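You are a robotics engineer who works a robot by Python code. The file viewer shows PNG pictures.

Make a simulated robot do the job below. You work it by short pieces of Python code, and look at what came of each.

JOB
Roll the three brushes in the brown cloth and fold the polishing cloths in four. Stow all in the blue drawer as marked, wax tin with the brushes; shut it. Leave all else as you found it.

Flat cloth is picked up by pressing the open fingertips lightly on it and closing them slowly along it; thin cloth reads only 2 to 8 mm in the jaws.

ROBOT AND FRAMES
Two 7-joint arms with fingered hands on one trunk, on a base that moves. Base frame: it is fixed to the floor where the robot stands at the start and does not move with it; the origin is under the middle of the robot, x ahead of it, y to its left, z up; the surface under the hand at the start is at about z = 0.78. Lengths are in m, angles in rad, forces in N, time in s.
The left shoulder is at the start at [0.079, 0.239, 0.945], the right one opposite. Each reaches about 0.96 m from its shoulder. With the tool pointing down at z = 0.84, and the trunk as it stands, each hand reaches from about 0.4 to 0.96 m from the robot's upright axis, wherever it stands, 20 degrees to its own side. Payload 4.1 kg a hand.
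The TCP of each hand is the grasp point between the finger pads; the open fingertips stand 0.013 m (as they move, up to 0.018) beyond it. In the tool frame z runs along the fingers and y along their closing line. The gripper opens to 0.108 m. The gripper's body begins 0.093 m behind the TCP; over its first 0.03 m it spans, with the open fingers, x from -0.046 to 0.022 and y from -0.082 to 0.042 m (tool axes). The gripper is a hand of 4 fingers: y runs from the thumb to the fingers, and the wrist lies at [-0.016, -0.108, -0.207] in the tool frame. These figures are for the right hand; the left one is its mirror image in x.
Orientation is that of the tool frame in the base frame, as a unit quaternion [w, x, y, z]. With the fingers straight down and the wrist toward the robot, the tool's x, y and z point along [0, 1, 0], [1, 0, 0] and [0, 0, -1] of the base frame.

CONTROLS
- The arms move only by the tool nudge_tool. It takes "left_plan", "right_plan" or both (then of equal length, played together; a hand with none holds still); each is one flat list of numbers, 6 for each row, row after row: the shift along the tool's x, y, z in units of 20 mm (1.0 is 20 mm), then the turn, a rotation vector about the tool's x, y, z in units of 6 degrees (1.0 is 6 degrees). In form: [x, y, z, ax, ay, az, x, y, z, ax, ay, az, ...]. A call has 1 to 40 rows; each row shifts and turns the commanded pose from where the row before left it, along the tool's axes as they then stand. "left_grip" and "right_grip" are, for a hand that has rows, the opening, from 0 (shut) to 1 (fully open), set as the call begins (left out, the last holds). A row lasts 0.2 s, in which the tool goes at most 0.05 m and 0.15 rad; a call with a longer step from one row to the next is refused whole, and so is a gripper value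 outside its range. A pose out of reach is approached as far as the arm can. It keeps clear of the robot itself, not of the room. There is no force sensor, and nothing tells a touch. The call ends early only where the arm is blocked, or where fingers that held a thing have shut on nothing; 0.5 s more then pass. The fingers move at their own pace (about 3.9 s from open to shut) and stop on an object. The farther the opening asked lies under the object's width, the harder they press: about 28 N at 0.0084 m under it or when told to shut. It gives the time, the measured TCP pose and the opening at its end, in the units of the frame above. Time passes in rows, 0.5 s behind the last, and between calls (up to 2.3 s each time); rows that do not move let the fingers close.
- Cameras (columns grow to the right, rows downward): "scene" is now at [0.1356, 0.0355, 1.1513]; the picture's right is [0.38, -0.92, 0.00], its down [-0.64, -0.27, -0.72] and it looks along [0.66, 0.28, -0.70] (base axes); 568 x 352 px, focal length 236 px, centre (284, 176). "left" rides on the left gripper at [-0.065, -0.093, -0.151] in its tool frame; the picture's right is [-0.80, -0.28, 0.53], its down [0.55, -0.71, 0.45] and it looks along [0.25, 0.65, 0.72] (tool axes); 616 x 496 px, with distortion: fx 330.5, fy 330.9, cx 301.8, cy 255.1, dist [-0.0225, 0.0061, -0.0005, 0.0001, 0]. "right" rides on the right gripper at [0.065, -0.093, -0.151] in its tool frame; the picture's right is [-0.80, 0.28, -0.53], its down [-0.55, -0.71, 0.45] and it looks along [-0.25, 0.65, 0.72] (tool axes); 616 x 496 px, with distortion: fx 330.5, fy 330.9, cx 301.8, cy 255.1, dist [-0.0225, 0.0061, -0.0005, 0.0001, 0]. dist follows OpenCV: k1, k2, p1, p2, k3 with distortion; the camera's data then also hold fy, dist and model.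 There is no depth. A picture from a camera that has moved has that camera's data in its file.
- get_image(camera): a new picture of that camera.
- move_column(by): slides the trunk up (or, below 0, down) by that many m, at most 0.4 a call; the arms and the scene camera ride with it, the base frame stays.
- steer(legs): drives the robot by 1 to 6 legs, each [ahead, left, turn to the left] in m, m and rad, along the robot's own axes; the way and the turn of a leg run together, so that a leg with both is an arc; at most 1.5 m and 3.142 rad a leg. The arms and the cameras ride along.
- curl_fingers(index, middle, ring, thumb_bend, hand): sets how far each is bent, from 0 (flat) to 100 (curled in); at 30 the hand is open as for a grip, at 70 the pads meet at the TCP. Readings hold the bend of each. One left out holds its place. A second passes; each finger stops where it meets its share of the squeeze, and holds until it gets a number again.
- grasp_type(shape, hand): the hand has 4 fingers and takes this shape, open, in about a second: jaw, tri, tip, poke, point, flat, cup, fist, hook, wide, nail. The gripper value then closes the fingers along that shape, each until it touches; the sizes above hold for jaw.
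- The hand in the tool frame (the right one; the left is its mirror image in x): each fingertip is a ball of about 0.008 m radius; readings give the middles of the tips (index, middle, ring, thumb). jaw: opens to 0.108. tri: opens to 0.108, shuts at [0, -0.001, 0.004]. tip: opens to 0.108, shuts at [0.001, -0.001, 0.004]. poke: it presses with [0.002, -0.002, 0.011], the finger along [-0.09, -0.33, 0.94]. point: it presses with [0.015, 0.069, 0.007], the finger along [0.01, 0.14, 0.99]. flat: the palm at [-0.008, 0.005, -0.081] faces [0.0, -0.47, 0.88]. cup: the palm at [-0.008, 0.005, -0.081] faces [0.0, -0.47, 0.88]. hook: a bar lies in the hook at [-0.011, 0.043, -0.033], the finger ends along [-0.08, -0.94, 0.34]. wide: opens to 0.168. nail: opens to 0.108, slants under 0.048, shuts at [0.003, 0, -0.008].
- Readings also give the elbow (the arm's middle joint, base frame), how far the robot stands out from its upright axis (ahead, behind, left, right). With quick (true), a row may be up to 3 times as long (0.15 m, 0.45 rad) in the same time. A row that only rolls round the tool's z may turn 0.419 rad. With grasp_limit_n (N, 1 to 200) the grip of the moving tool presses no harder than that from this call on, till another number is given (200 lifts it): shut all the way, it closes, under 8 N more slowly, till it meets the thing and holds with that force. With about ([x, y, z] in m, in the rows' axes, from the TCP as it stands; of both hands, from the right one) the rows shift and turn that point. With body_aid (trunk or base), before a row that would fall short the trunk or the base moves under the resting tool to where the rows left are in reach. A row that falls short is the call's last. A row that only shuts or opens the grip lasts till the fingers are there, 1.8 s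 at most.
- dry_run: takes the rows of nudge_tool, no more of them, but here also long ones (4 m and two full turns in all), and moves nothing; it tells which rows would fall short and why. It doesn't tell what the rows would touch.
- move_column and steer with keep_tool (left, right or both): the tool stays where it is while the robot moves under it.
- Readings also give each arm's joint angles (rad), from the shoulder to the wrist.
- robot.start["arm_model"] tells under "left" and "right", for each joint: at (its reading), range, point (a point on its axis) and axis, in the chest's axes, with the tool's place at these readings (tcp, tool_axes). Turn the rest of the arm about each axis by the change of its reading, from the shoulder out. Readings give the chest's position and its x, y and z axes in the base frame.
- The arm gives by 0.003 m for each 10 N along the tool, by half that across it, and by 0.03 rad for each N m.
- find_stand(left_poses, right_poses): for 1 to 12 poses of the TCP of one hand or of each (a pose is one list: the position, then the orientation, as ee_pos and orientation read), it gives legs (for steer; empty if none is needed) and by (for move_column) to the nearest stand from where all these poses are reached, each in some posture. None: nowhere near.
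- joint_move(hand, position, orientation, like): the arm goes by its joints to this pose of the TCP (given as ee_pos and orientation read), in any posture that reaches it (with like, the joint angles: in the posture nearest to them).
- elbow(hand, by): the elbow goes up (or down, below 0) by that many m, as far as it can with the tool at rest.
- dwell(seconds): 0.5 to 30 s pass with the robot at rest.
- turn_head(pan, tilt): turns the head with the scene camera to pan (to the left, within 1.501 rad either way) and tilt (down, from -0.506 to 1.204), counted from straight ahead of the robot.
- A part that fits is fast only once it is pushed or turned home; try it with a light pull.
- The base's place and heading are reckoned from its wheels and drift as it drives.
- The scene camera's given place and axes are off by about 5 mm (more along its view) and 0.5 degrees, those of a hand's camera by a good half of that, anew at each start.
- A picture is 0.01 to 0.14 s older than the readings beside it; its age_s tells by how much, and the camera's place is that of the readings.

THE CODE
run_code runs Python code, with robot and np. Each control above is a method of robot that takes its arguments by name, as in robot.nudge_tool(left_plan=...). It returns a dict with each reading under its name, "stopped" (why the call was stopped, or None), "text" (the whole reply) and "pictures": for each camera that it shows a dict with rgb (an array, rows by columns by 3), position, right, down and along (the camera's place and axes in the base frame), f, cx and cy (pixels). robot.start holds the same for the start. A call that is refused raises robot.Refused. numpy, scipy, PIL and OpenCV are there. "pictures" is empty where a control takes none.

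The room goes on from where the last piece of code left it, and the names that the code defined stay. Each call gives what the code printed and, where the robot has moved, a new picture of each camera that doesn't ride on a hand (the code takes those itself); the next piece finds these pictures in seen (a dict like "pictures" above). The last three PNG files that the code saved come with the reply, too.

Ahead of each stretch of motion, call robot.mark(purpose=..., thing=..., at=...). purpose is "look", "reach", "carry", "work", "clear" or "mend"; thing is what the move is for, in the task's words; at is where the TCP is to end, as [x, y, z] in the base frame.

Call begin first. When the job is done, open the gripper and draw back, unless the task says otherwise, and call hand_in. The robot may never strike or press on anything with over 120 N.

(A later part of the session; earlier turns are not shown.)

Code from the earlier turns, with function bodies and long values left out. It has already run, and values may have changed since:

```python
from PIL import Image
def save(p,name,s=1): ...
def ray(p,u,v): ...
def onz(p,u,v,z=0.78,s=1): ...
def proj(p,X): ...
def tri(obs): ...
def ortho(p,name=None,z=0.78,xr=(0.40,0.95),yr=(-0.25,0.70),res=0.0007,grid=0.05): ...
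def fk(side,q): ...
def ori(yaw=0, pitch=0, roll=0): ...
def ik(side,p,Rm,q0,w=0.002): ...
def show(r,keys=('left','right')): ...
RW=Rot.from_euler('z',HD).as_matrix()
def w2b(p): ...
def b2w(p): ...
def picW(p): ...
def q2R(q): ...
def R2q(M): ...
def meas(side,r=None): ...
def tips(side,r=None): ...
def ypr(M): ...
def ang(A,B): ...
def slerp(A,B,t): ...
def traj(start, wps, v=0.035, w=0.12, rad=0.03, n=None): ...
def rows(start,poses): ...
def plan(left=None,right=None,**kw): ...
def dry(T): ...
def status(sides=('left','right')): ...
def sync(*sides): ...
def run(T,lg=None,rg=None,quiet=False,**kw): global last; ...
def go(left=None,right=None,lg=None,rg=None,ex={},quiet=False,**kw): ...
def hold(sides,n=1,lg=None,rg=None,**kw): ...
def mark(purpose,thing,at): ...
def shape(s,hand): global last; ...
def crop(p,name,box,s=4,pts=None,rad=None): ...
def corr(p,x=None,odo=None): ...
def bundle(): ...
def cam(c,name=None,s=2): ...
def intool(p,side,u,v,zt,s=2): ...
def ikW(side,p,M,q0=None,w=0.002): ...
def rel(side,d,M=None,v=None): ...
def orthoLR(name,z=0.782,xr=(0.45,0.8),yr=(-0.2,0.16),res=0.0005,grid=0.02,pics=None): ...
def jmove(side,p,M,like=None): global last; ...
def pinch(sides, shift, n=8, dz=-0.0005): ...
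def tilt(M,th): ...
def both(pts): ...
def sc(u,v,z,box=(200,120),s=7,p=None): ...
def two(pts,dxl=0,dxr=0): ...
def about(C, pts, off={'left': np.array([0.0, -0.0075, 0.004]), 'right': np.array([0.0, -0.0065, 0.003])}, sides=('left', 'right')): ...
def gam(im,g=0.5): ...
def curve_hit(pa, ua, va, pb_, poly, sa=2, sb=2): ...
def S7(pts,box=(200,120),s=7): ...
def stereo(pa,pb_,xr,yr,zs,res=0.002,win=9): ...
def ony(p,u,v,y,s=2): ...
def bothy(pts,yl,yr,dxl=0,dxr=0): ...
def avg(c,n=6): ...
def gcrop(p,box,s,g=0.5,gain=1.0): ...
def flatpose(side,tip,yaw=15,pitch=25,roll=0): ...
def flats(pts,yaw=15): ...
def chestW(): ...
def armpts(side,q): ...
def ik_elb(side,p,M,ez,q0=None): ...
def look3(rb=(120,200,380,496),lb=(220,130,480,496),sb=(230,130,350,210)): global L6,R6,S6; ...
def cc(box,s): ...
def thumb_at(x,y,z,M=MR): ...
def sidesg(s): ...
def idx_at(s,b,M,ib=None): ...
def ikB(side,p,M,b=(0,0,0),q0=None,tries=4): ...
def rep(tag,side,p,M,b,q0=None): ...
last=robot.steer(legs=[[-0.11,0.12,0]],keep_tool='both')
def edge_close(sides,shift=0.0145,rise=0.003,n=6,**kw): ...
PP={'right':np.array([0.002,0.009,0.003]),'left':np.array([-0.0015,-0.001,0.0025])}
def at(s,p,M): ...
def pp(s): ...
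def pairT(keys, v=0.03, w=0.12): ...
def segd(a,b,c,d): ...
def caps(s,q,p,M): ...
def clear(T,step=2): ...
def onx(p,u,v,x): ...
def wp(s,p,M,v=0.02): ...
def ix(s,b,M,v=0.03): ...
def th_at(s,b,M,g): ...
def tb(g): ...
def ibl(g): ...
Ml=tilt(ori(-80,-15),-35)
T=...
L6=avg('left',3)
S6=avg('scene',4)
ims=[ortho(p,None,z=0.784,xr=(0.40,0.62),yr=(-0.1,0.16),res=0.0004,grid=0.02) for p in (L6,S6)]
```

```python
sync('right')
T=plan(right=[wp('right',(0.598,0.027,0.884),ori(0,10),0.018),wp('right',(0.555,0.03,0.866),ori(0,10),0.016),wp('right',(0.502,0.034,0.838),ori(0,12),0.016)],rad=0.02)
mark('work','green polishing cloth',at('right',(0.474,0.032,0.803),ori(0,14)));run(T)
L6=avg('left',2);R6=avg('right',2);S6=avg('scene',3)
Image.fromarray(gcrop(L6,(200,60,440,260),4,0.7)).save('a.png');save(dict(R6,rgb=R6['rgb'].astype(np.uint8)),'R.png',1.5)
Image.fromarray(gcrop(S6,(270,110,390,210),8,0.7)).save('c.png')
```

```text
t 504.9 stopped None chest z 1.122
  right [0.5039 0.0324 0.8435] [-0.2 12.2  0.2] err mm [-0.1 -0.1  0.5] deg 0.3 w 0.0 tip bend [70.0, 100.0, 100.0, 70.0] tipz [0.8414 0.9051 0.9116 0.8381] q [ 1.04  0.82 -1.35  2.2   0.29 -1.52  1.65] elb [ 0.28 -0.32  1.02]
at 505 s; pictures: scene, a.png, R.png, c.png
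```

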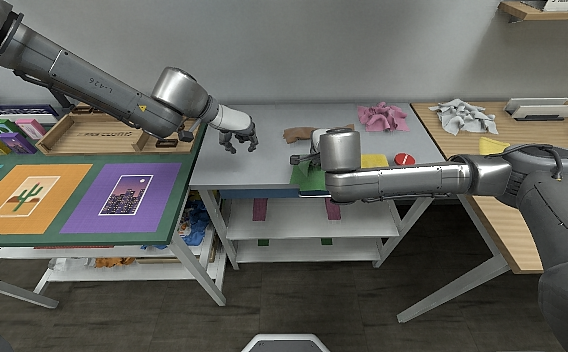

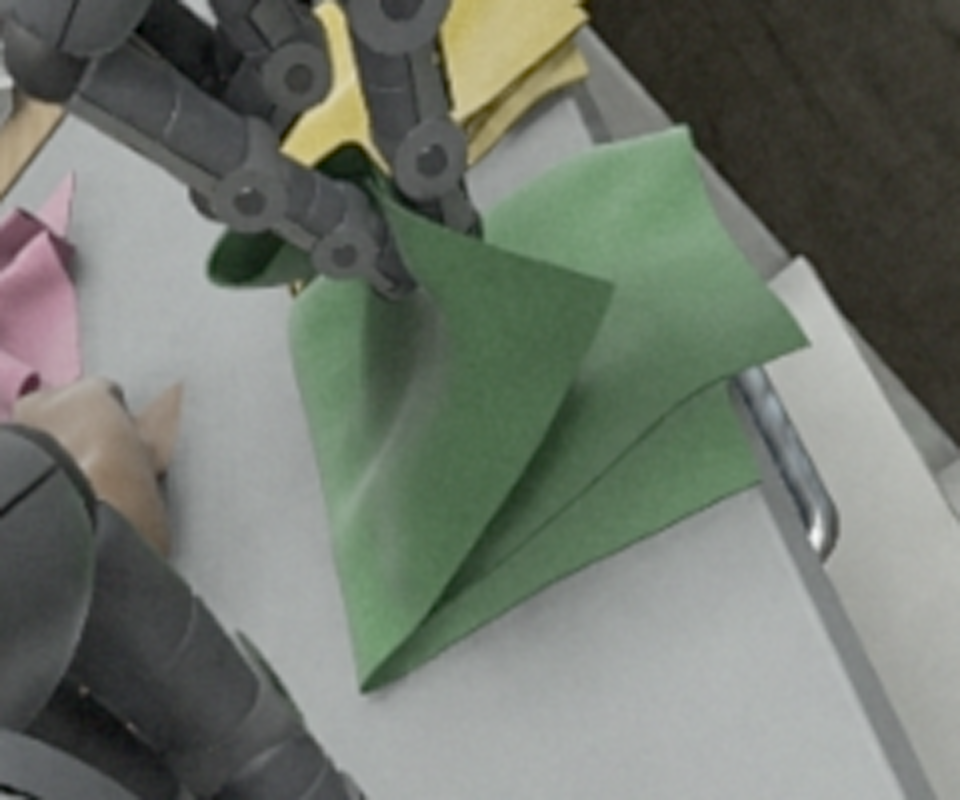

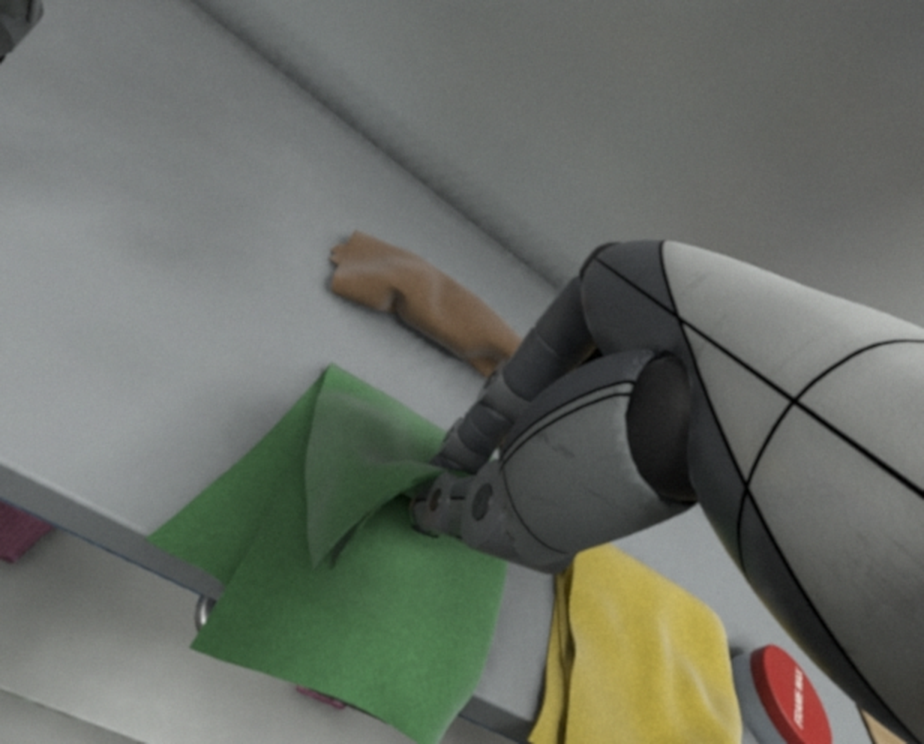

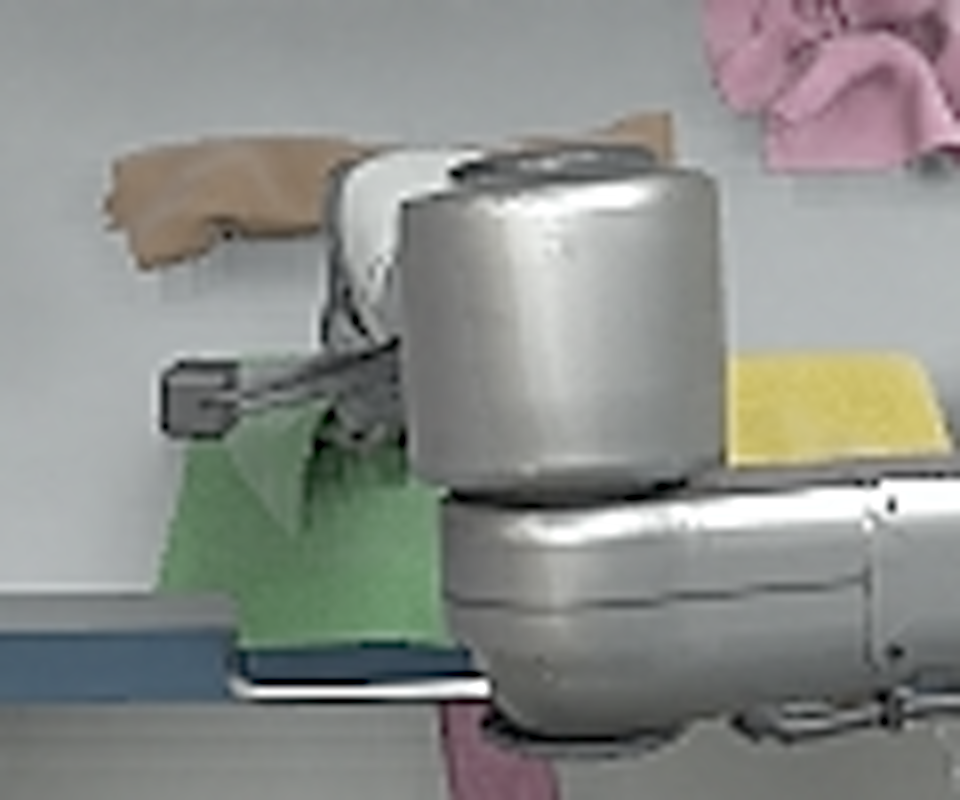

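```python
ca=cc((200,60,440,260),4)
print('T top',tri([(L6,*ca(612,285),1),(R6,313,567,1.5)]),'crease L',tri([(L6,*ca(362,692),1),(R6,332,364,1.5)]))
for z in (0.80,0.82,0.84,0.86): print(z,'tube mouth',onz(L6,*ca(210,265),z).round(3),'tube crease',onz(L6,*ca(295,310),z).round(3))
print(L6['position'])
```

```text
T top (array([0.4716, 0.0586, 0.8072]), [0.0008, 0.0008]) crease L (array([0.5912, 0.0874, 0.7812]), [0.0002, 0.0002])
0.8 tube mouth [ 0.606 -0.115  0.8  ] tube crease [ 0.572 -0.05   0.8  ]
0.82 tube mouth [ 0.587 -0.073  0.82 ] tube crease [ 0.556 -0.015  0.82 ]
0.84 tube mouth [ 0.568 -0.032  0.84 ] tube crease [0.541 0.021 0.84 ]
0.86 tube mouth [0.549 0.01  0.86 ] tube crease [0.525 0.056 0.86 ]
[0.40820982 0.31620086 1.00764806]
at 505 s; pictures: none, as the robot has not moved
```

```python
T=plan(right=[wp('right',(0.474,0.040,0.828),ori(-20,28),0.012),wp('right',(0.467,0.033,0.806),ori(-12,32),0.008)],rad=0.01,w=0.09)
dry(T);run(T)
L6=avg('left',2);R6=avg('right',2);S6=avg('scene',3)
Image.fromarray(gcrop(L6,(200,60,440,260),4,0.7)).save('a.png');save(dict(R6,rgb=R6['rgb'].astype(np.uint8)),'R.png',1.5)
Image.fromarray(gcrop(S6,(270,110,390,210),8,0.7)).save('c.png')
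```

```text
DRY 8 rows: every row is in reach
right fingertips at the last pose, as now bent (base frame): [[0.555, 0.274, 0.81], [0.514, 0.268, 0.864], [0.506, 0.251, 0.869], [0.544, 0.274, 0.803]]
t 507.2 stopped None chest z 1.1225
  right [0.4672 0.0313 0.8113] [-12.1  32.1   0.3] err mm [ 0.3 -0.2 -0.1] deg 0.2 w 0.0 tip bend [70.0, 100.0, 100.0, 70.0] tipz [0.8109 0.864  0.8688 0.803 ] q [ 0.96  0.66 -1.62  2.16 -0.23 -1.87  1.93] elb [ 0.28 -0.28  0.96]
at 507 s; pictures: scene, a.png, R.png, c.png
```

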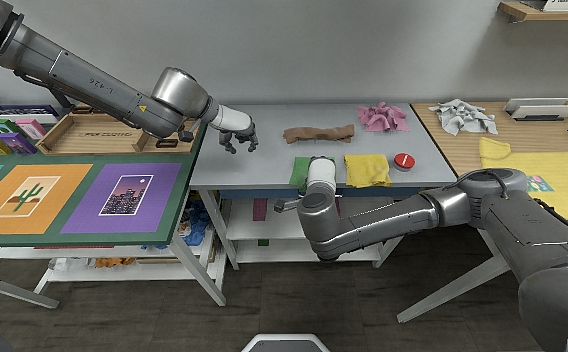

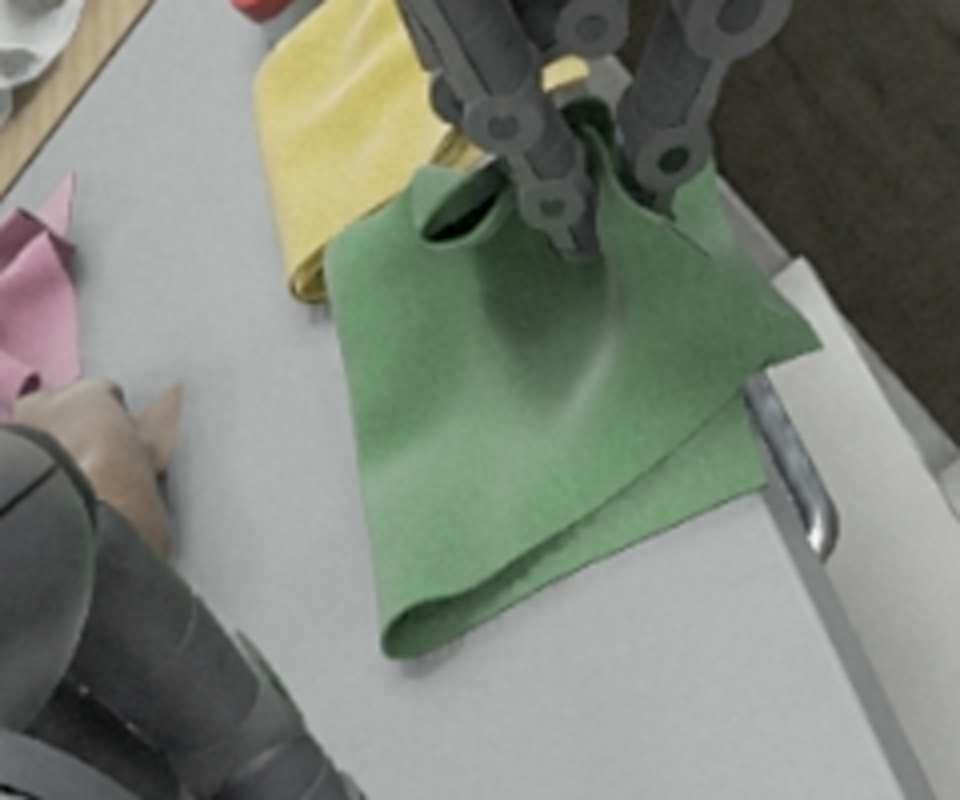

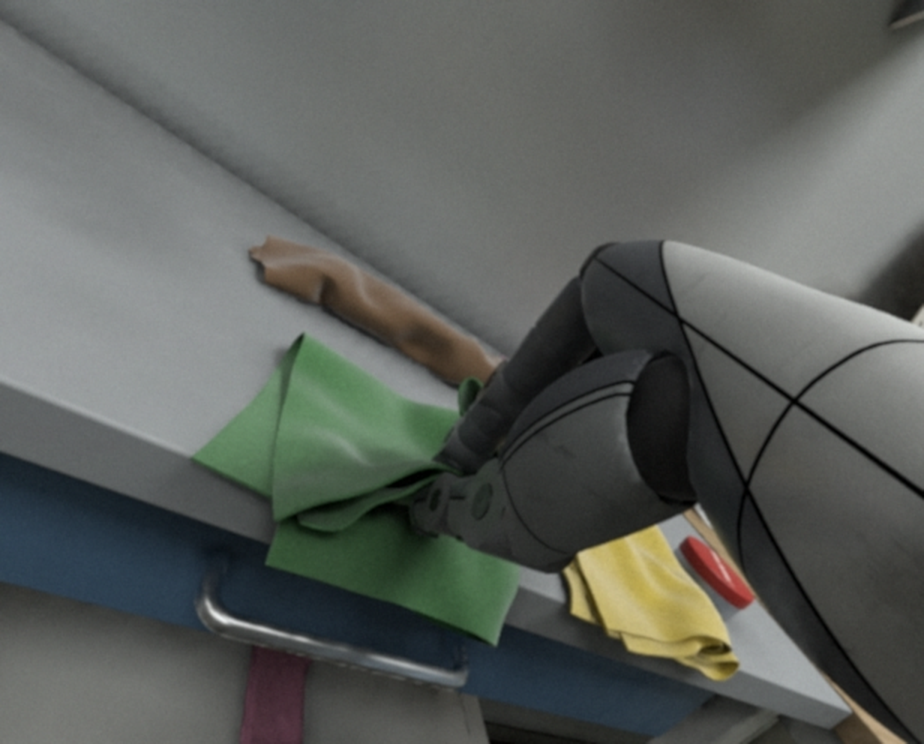

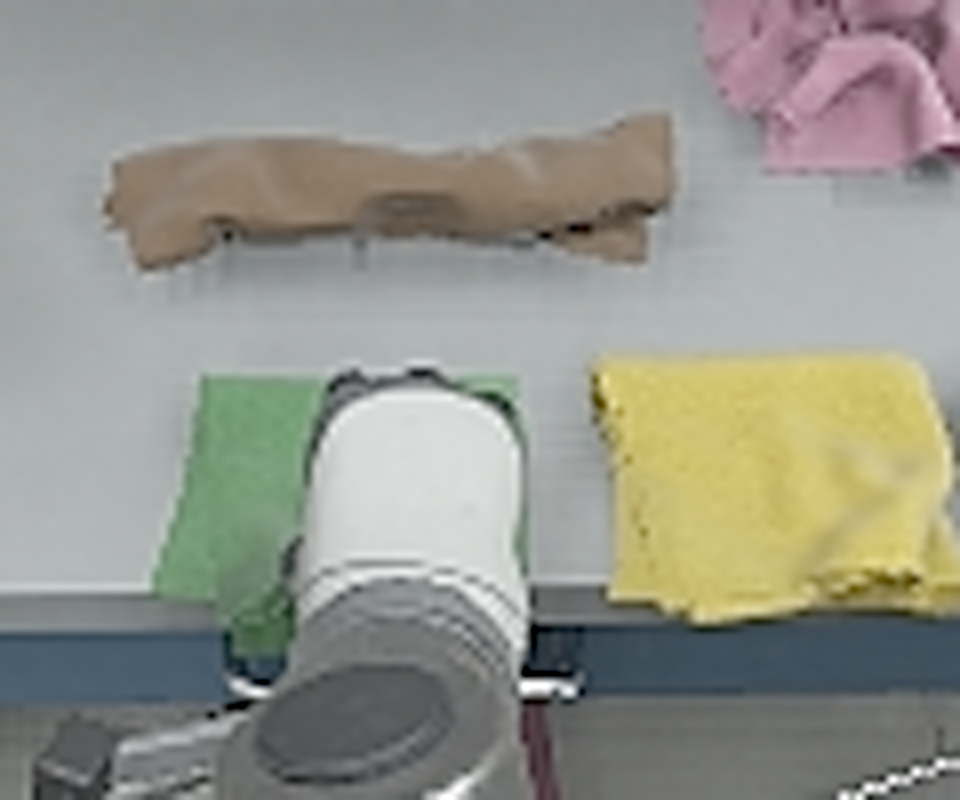

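```python
mark('clear','green polishing cloth',(0.43,0.0,0.85))
T=plan(right=[rel('right',(-0.012,0,0.0))],n=6);run(T,rg=0.3,quiet=True)
L6=avg('left',2);a=gcrop(L6,(200,60,440,260),3,0.7)
T=plan(right=[rel('right',(-0.012,0,0.025),None,0.012),((0.445,0.01,0.86),ori(-5,20),0.02)]);run(T)
L6=avg('left',3);R6=avg('right',2);S6=avg('scene',3)
Image.fromarray(np.hstack([a,gcrop(L6,(200,60,440,260),3,0.7)])).save('a.png');save(dict(R6,rgb=R6['rgb'].astype(np.uint8)),'R.png',1.5)
```

```text
t 511.0 stopped None chest z 1.1225
  right [0.445  0.0101 0.8597] [-5.3 20.   0.1] err mm [ 0.   0.1 -0.3] deg 0.3 w 0.0349 tip bend [58.0, 93.0, 95.0, 57.0] tipz [0.8637 0.9058 0.9136 0.848 ] q [ 1.01  0.84 -1.48  2.4   0.06 -1.77  1.81] elb [ 0.27 -0.33  1.01]
at 511 s; pictures: scene, a.png, R.png
```

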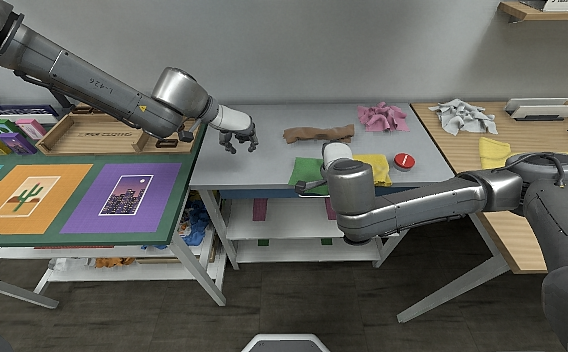

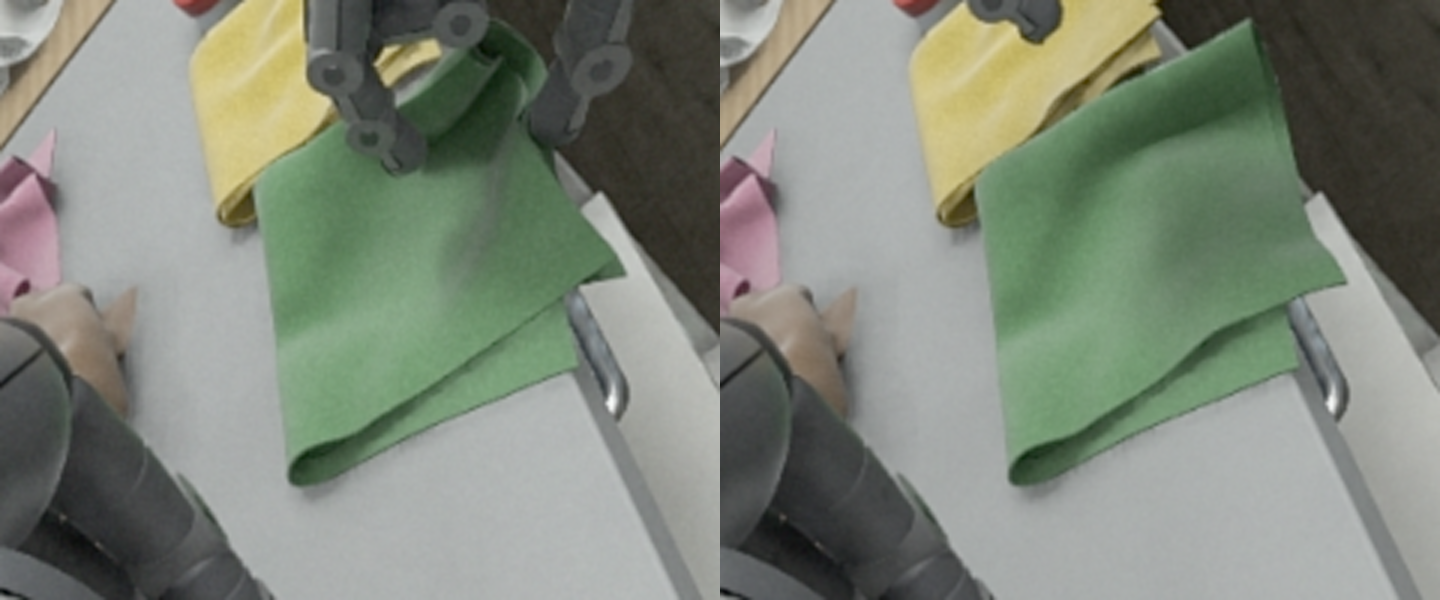

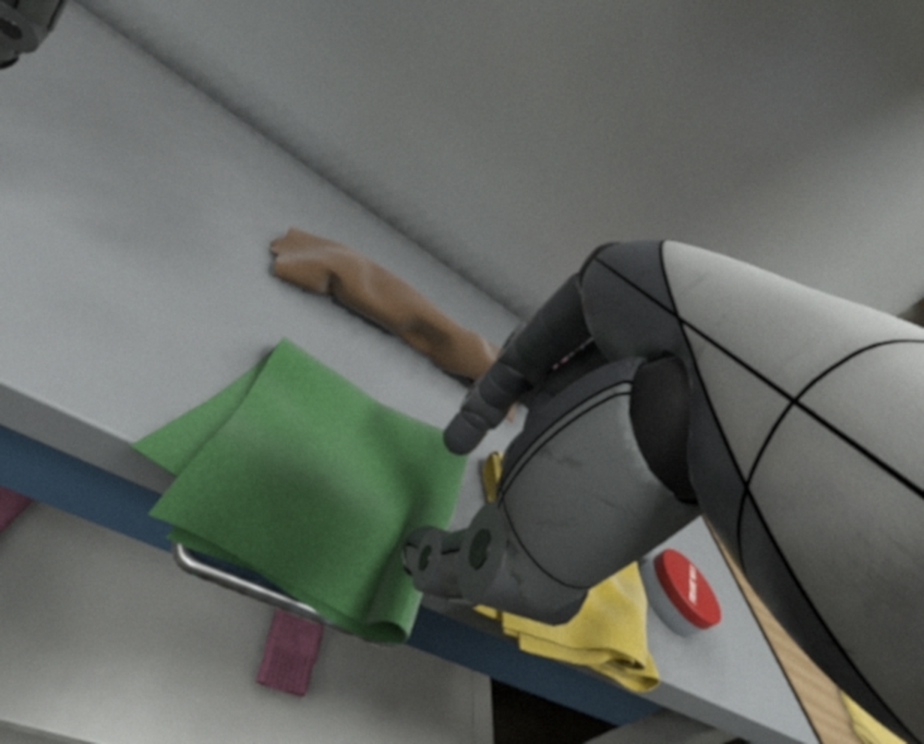

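```python
L6=avg('left',6);R6=avg('right',6);S6=avg('scene',6)
Image.fromarray(gcrop(R6,(75,215,335,440),4.5,0.6)).save('b.png')
Image.fromarray(gcrop(L6,(270,55,425,230),6,0.6)).save('a.png')
ims=[ortho(p,None,z=0.786,xr=(0.40,0.62),yr=(-0.06,0.14),res=0.0004,grid=0.02) for p in (L6,R6,S6)]
Image.fromarray(np.hstack(ims)).save('o.png')
```

```text
at 511 s; pictures: b.png, a.png, o.png
```

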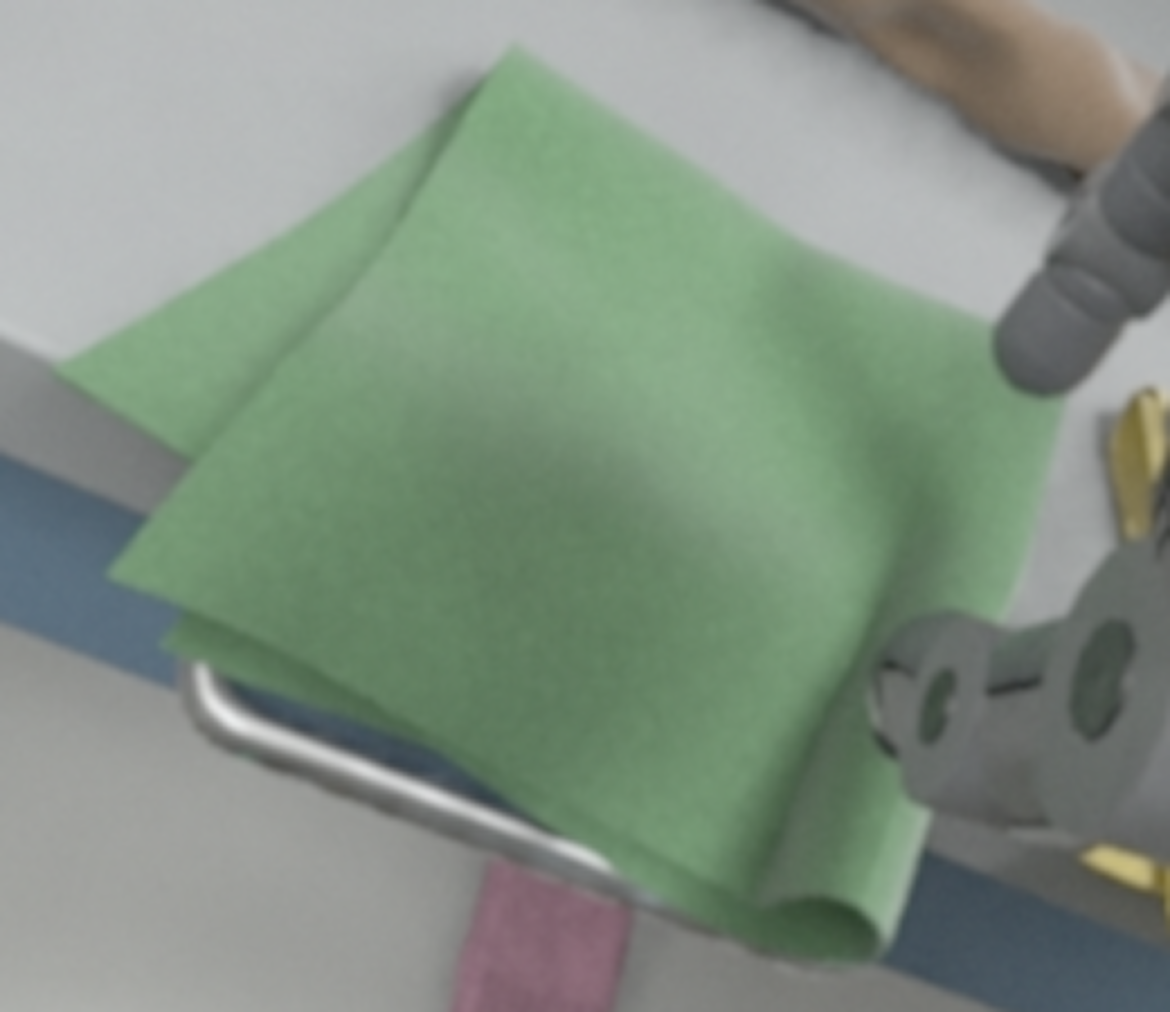

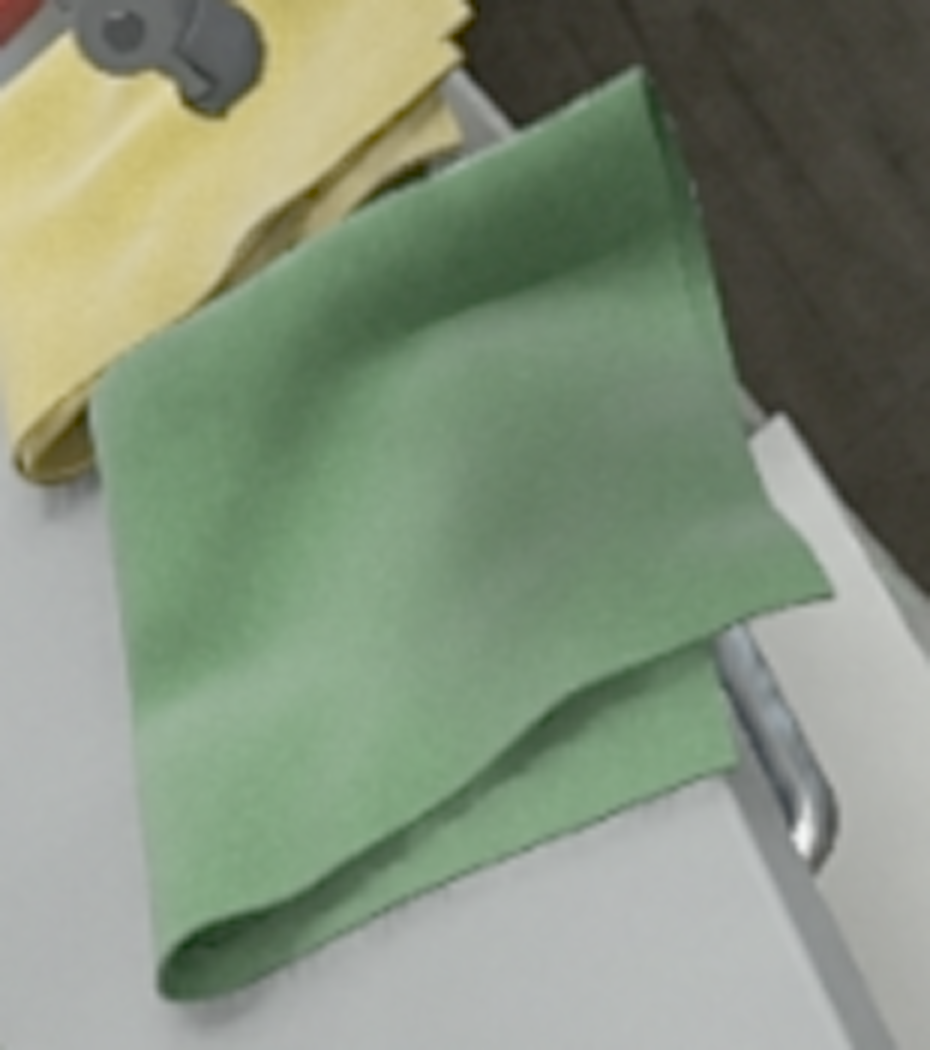

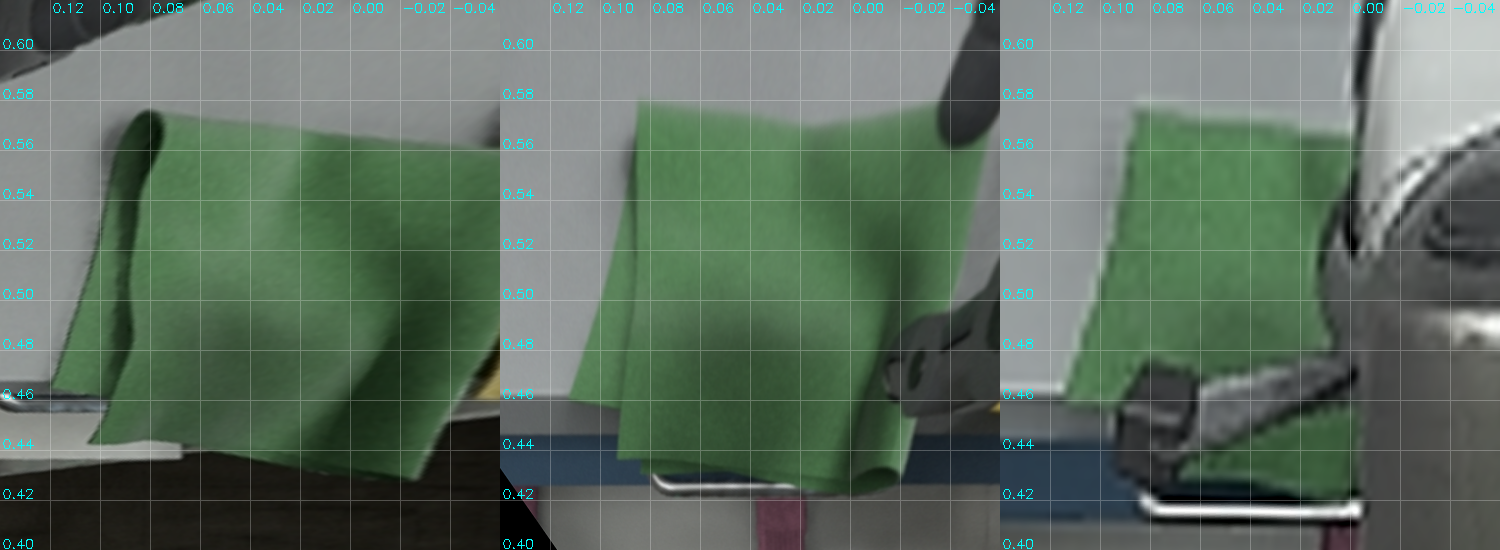

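```python
mark('reach','pink polishing cloth',(0.70,-0.32,0.85))
print(last['robot x, y, heading'])
h=last['robot x, y, heading'][2];tgt=np.array([0.0875,0.2016])+RW[:2,:2]@np.array([-0.005,-0.01]);d=tgt-np.array(last['robot x, y, heading'][:2])
leg=[float(np.cos(h)*d[0]+np.sin(h)*d[1]),float(-np.sin(h)*d[0]+np.cos(h)*d[1]),0.0];print(leg)
last=robot.steer(legs=[leg]);print(last['robot x, y, heading'],last['stopped']);sync('left','right');status()
T=plan(left=[((0.66,-0.02,0.89),ori(-45,0)),((0.705,-0.178,0.855),ori(-25,0))],right=[((0.63,-0.24,0.88),ori(10,8)),((0.705,-0.335,0.855),ori(20,0))],rad=0.05)
dry(T);clear(T,3)
```

```text
[-0.0316, 0.3174, 0.078]
[0.10477472715757861, -0.1347581177898754, 0.0]
[0.088, 0.1868, 0.077] None
t 513.1 stopped None chest z 1.1225
  left [0.6211 0.1051 0.8753] [-80.   -0.8  12.3] err mm [0. 0. 0.] deg 0.0 w 0.0323 tip bend [57.0, 93.0, 95.0, 58.0] tipz [0.8707 0.928  0.9396 0.873 ] q [ 1.96  0.95 -2.42  1.97  0.67  0.06  0.75] elb [0.39 0.39 1.31]
  right [ 0.5489 -0.128   0.8599] [-5.2 20.2  0.1] err mm [0. 0. 0.] deg 0.0 w 0.0349 tip bend [58.0, 93.0, 95.0, 57.0] tipz [0.8639 0.906  0.9138 0.8482] q [ 1.01  0.84 -1.48  2.4   0.06 -1.77  1.81] elb [ 0.38 -0.47  1.01]
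DRY 11 rows: every row is in reach
left fingertips at the last pose, as now bent (base frame): [[0.828, 0.074, 0.851], [0.804, 0.092, 0.906], [0.808, 0.11, 0.915], [0.783, 0.093, 0.852]]
right fingertips at the last pose, as now bent (base frame): [[0.84, -0.063, 0.851], [0.817, -0.084, 0.906], [0.822, -0.101, 0.915], [0.796, -0.086, 0.852]]
0 gap 0.177 hand-cam err 0.1 0.0 elb [0.39 0.45 1.2 ] [ 0.33 -0.47  0.93]
3 gap 0.155 cam-cam err 0.0 0.0 elb [0.42 0.41 1.09] [ 0.31 -0.54  1.02]
6 gap 0.119 cam-cam err 0.0 0.0 elb [0.45 0.34 1.09] [ 0.3  -0.56  1.07]
9 gap 0.065 cam-cam err 0.0 0.0 elb [0.47 0.23 1.08] [ 0.31 -0.56  1.08]
10 gap 0.048 cam-cam err 0.0 0.0 elb [0.47 0.19 1.08] [ 0.31 -0.56  1.08]
at 513 s; pictures: scene
```

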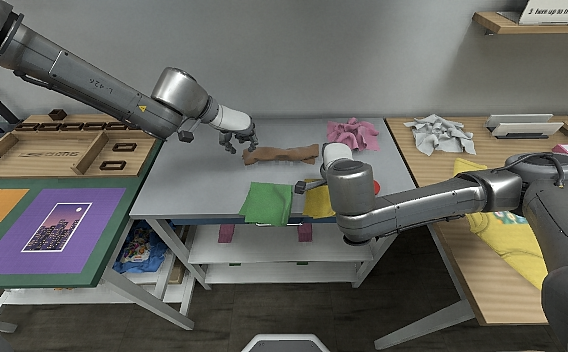

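```python
run(T,lg=0.42,rg=0.42)
L6=avg('left',5);R6=avg('right',5);S6=avg('scene',4)
orthoLR('o.png',z=0.783,xr=(0.66,0.90),yr=(-0.40,-0.12),res=0.0004)
save(dict(L6,rgb=L6['rgb'].astype(np.uint8)),'L.png',1.5);save(dict(R6,rgb=R6['rgb'].astype(np.uint8)),'R.png',1.5)
```

```text
t 515.9 stopped None chest z 1.1223
  left [ 0.7048 -0.1783  0.8556] [-25.    0.   -0.2] err mm [-0.2 -0.3  0.6] deg 0.2 w 0.0438 tip bend [53.0, 93.0, 95.0, 55.0] tipz [0.8515 0.9075 0.9154 0.8519] q [ 1.83  0.27 -1.99  1.43  1.12 -0.64  1.51] elb [0.46 0.15 1.22]
  right [ 0.7052 -0.3352  0.8551] [19.8 -0.   0. ] err mm [ 0.2 -0.2  0.1] deg 0.2 w 0.0451 tip bend [53.0, 93.0, 95.0, 54.0] tipz [0.851  0.9061 0.9156 0.8535] q [ 1.24  1.26 -1.47  1.82  1.1  -0.68  0.73] elb [ 0.32 -0.56  1.15]
at 516 s; pictures: scene, o.png, L.png, R.png
```

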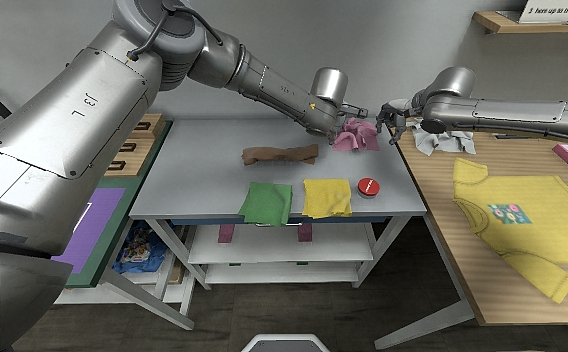

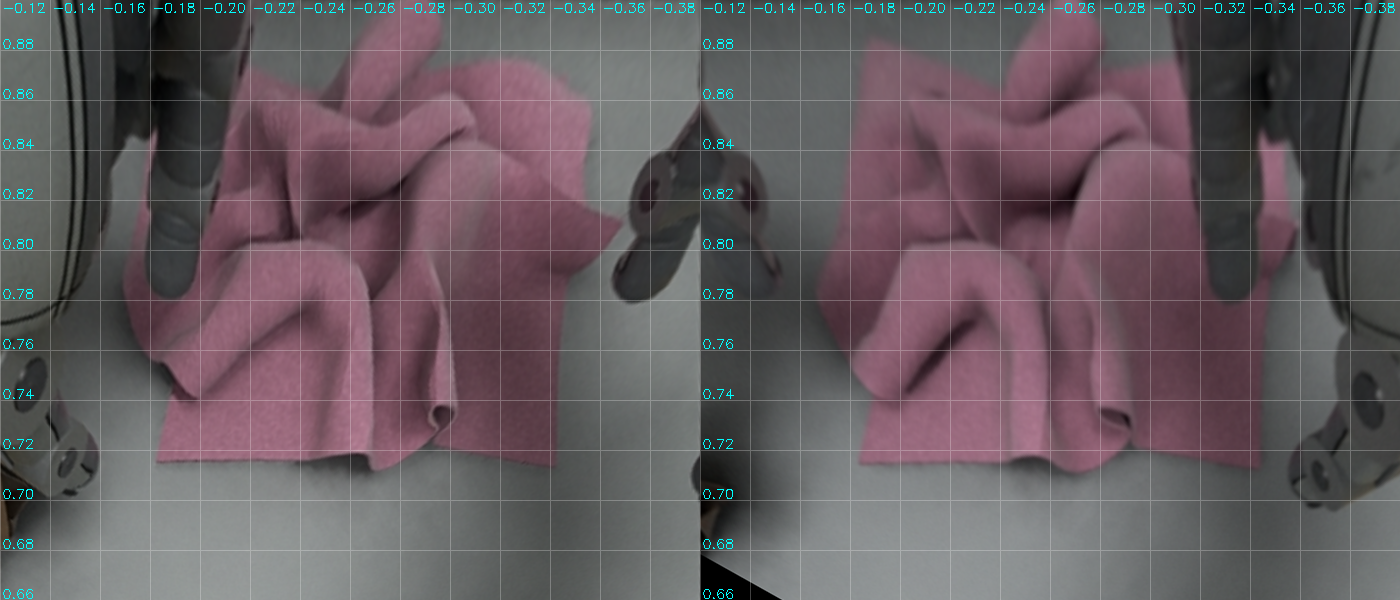

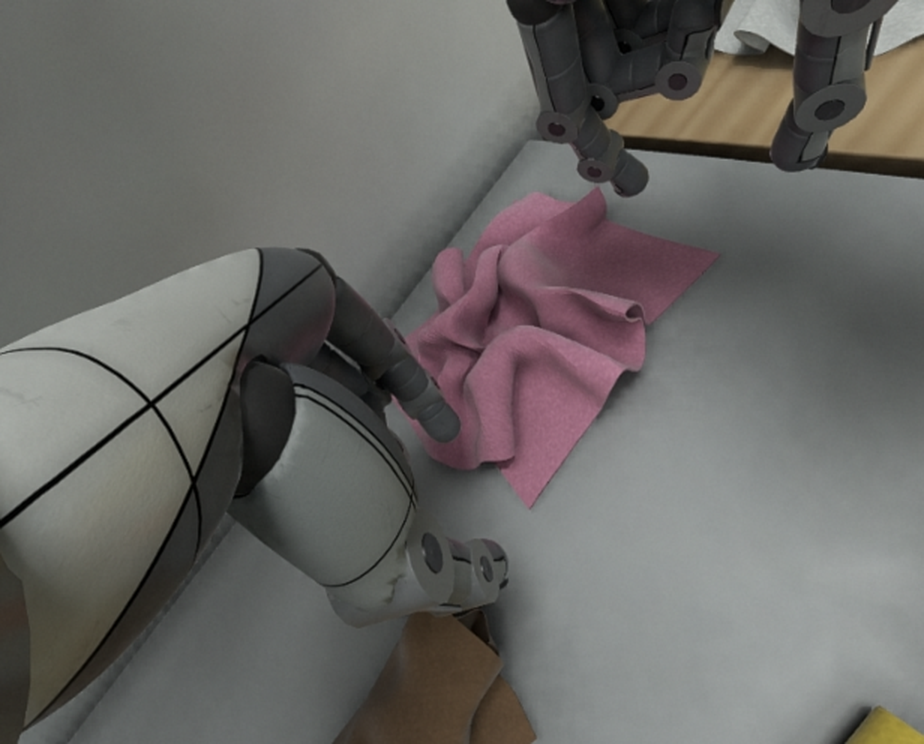

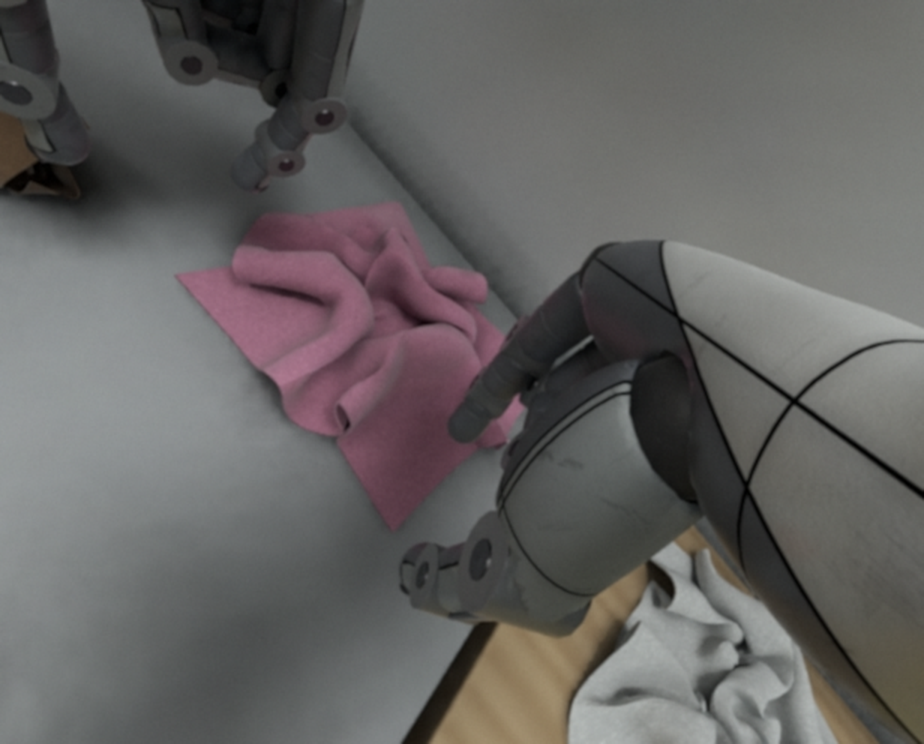

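```python
import inspect,time
L6=cam('left','L.png',2);R6=cam('right','R.png',2);S6=cam('scene','S.png',2)
status()
print(PP)
```

```text
t 515.9 stopped None chest z 1.1223
  left [ 0.7048 -0.1783  0.8556] [-25.    0.   -0.2] err mm [-0.2 -0.3  0.6] deg 0.2 w 0.0438 tip bend [53.0, 93.0, 95.0, 55.0] tipz [0.8515 0.9075 0.9154 0.8519] q [ 1.83  0.27 -1.99  1.43  1.12 -0.64  1.51] elb [0.46 0.15 1.22]
  right [ 0.7052 -0.3352  0.8551] [19.8 -0.   0. ] err mm [ 0.2 -0.2  0.1] deg 0.2 w 0.0451 tip bend [53.0, 93.0, 95.0, 54.0] tipz [0.851  0.9061 0.9156 0.8535] q [ 1.24  1.26 -1.47  1.82  1.1  -0.68  0.73] elb [ 0.32 -0.56  1.15]
{'right': array([ 0.0015, -0.003 ,  0.0045]), 'left': array([-0.0015, -0.003 ,  0.0045])}
at 516 s; pictures: L.png, R.png, S.png
```

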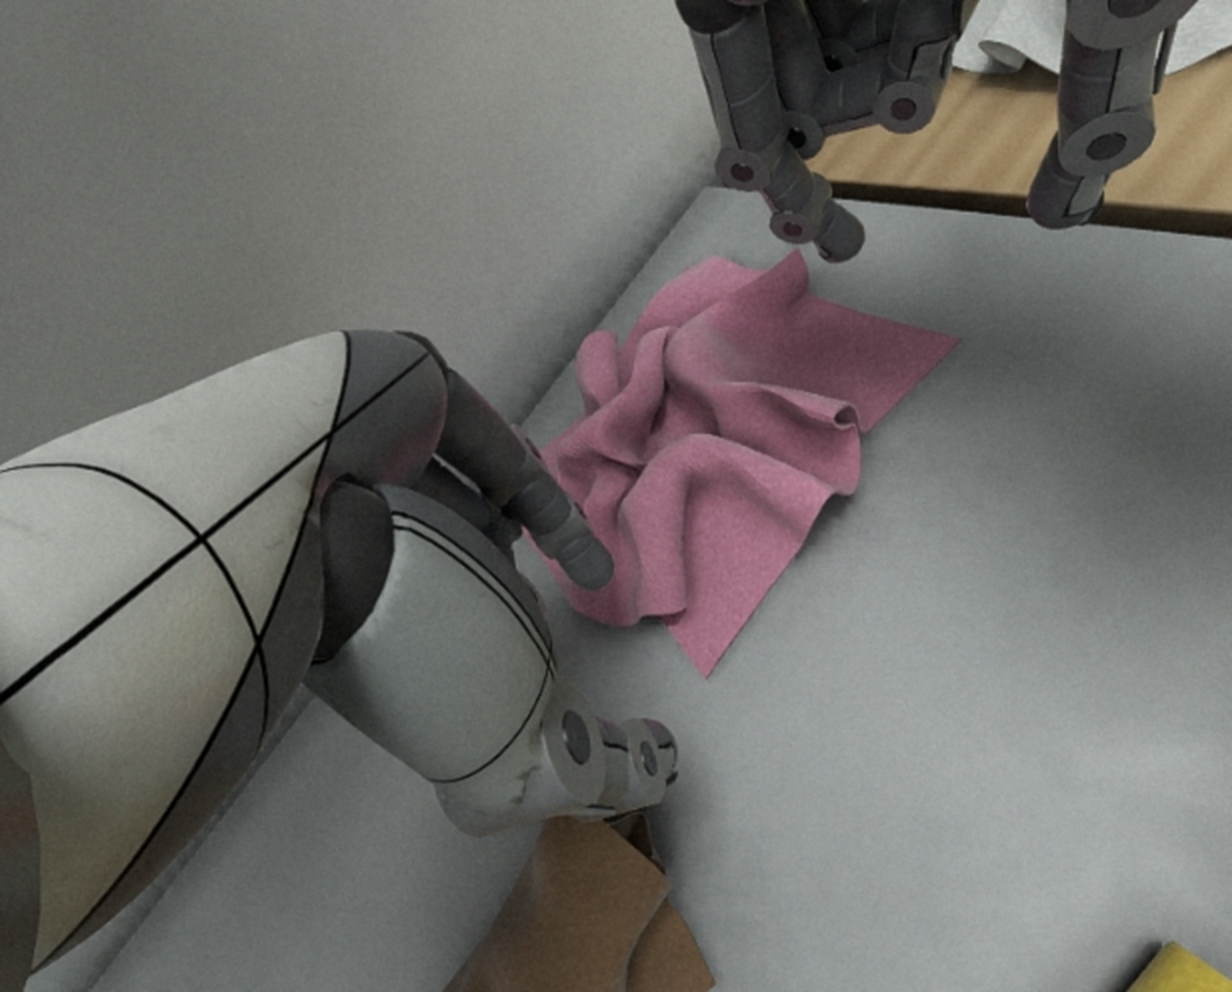

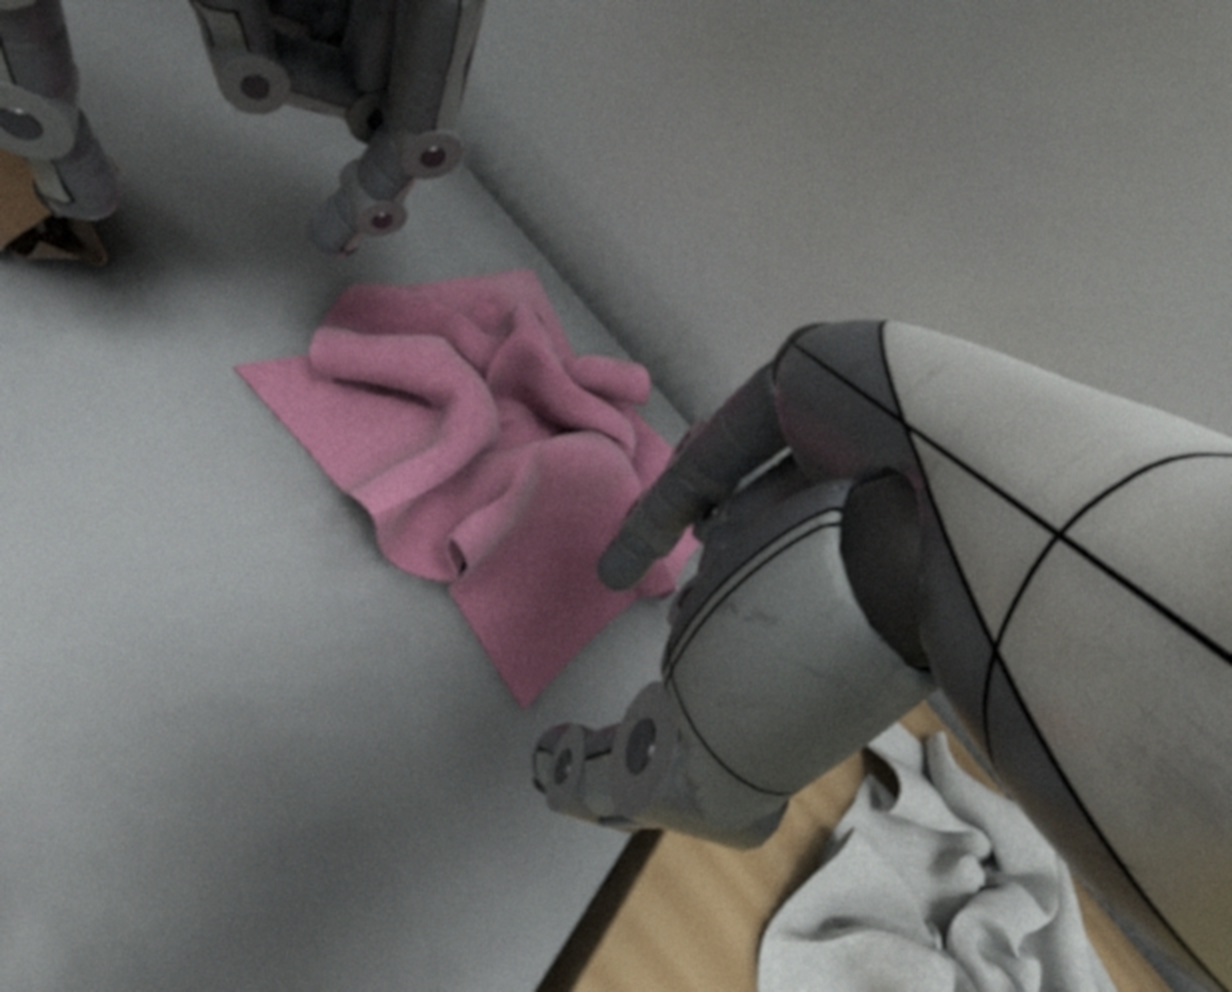

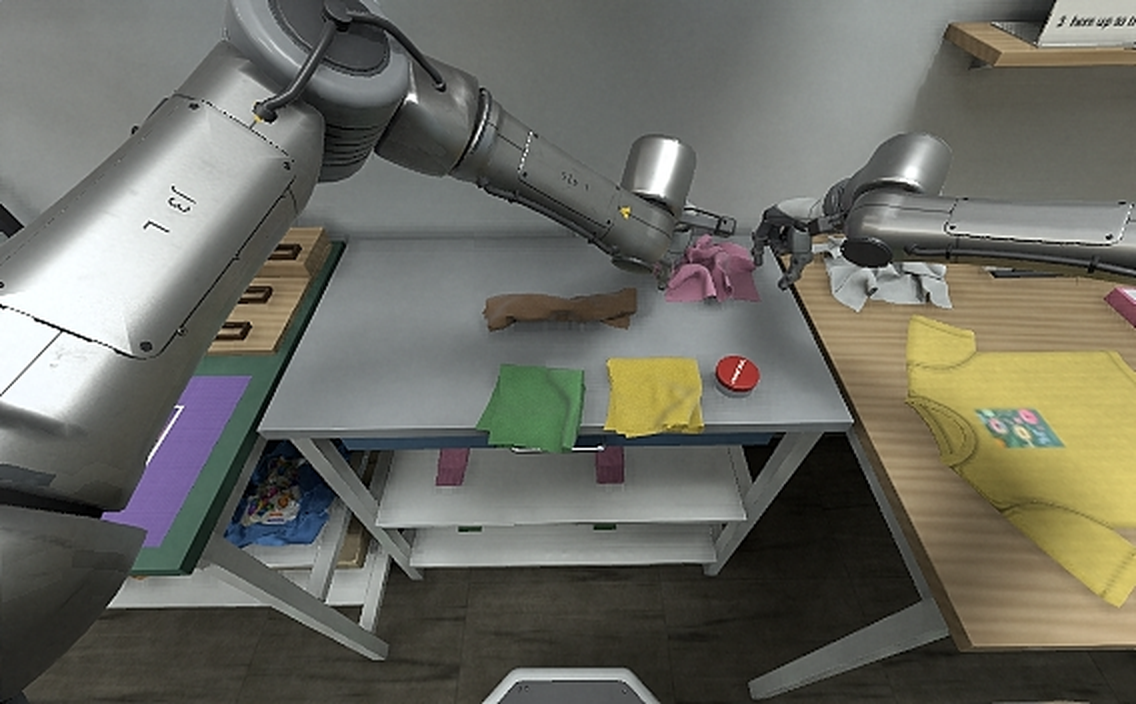

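```python
import linecache
keys=[k for k in linecache.cache.keys() if not k.startswith('/')]
print(len(keys),keys[-5:])
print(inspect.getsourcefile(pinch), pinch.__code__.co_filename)
L6=avg('left');R6=avg('right')
orthoLR('o.png',z=0.782,xr=(0.68,0.90),yr=(-0.39,-0.14),res=0.0003,grid=0.02)
```

```text
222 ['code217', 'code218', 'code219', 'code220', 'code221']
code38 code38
at 516 s; pictures: o.png
```

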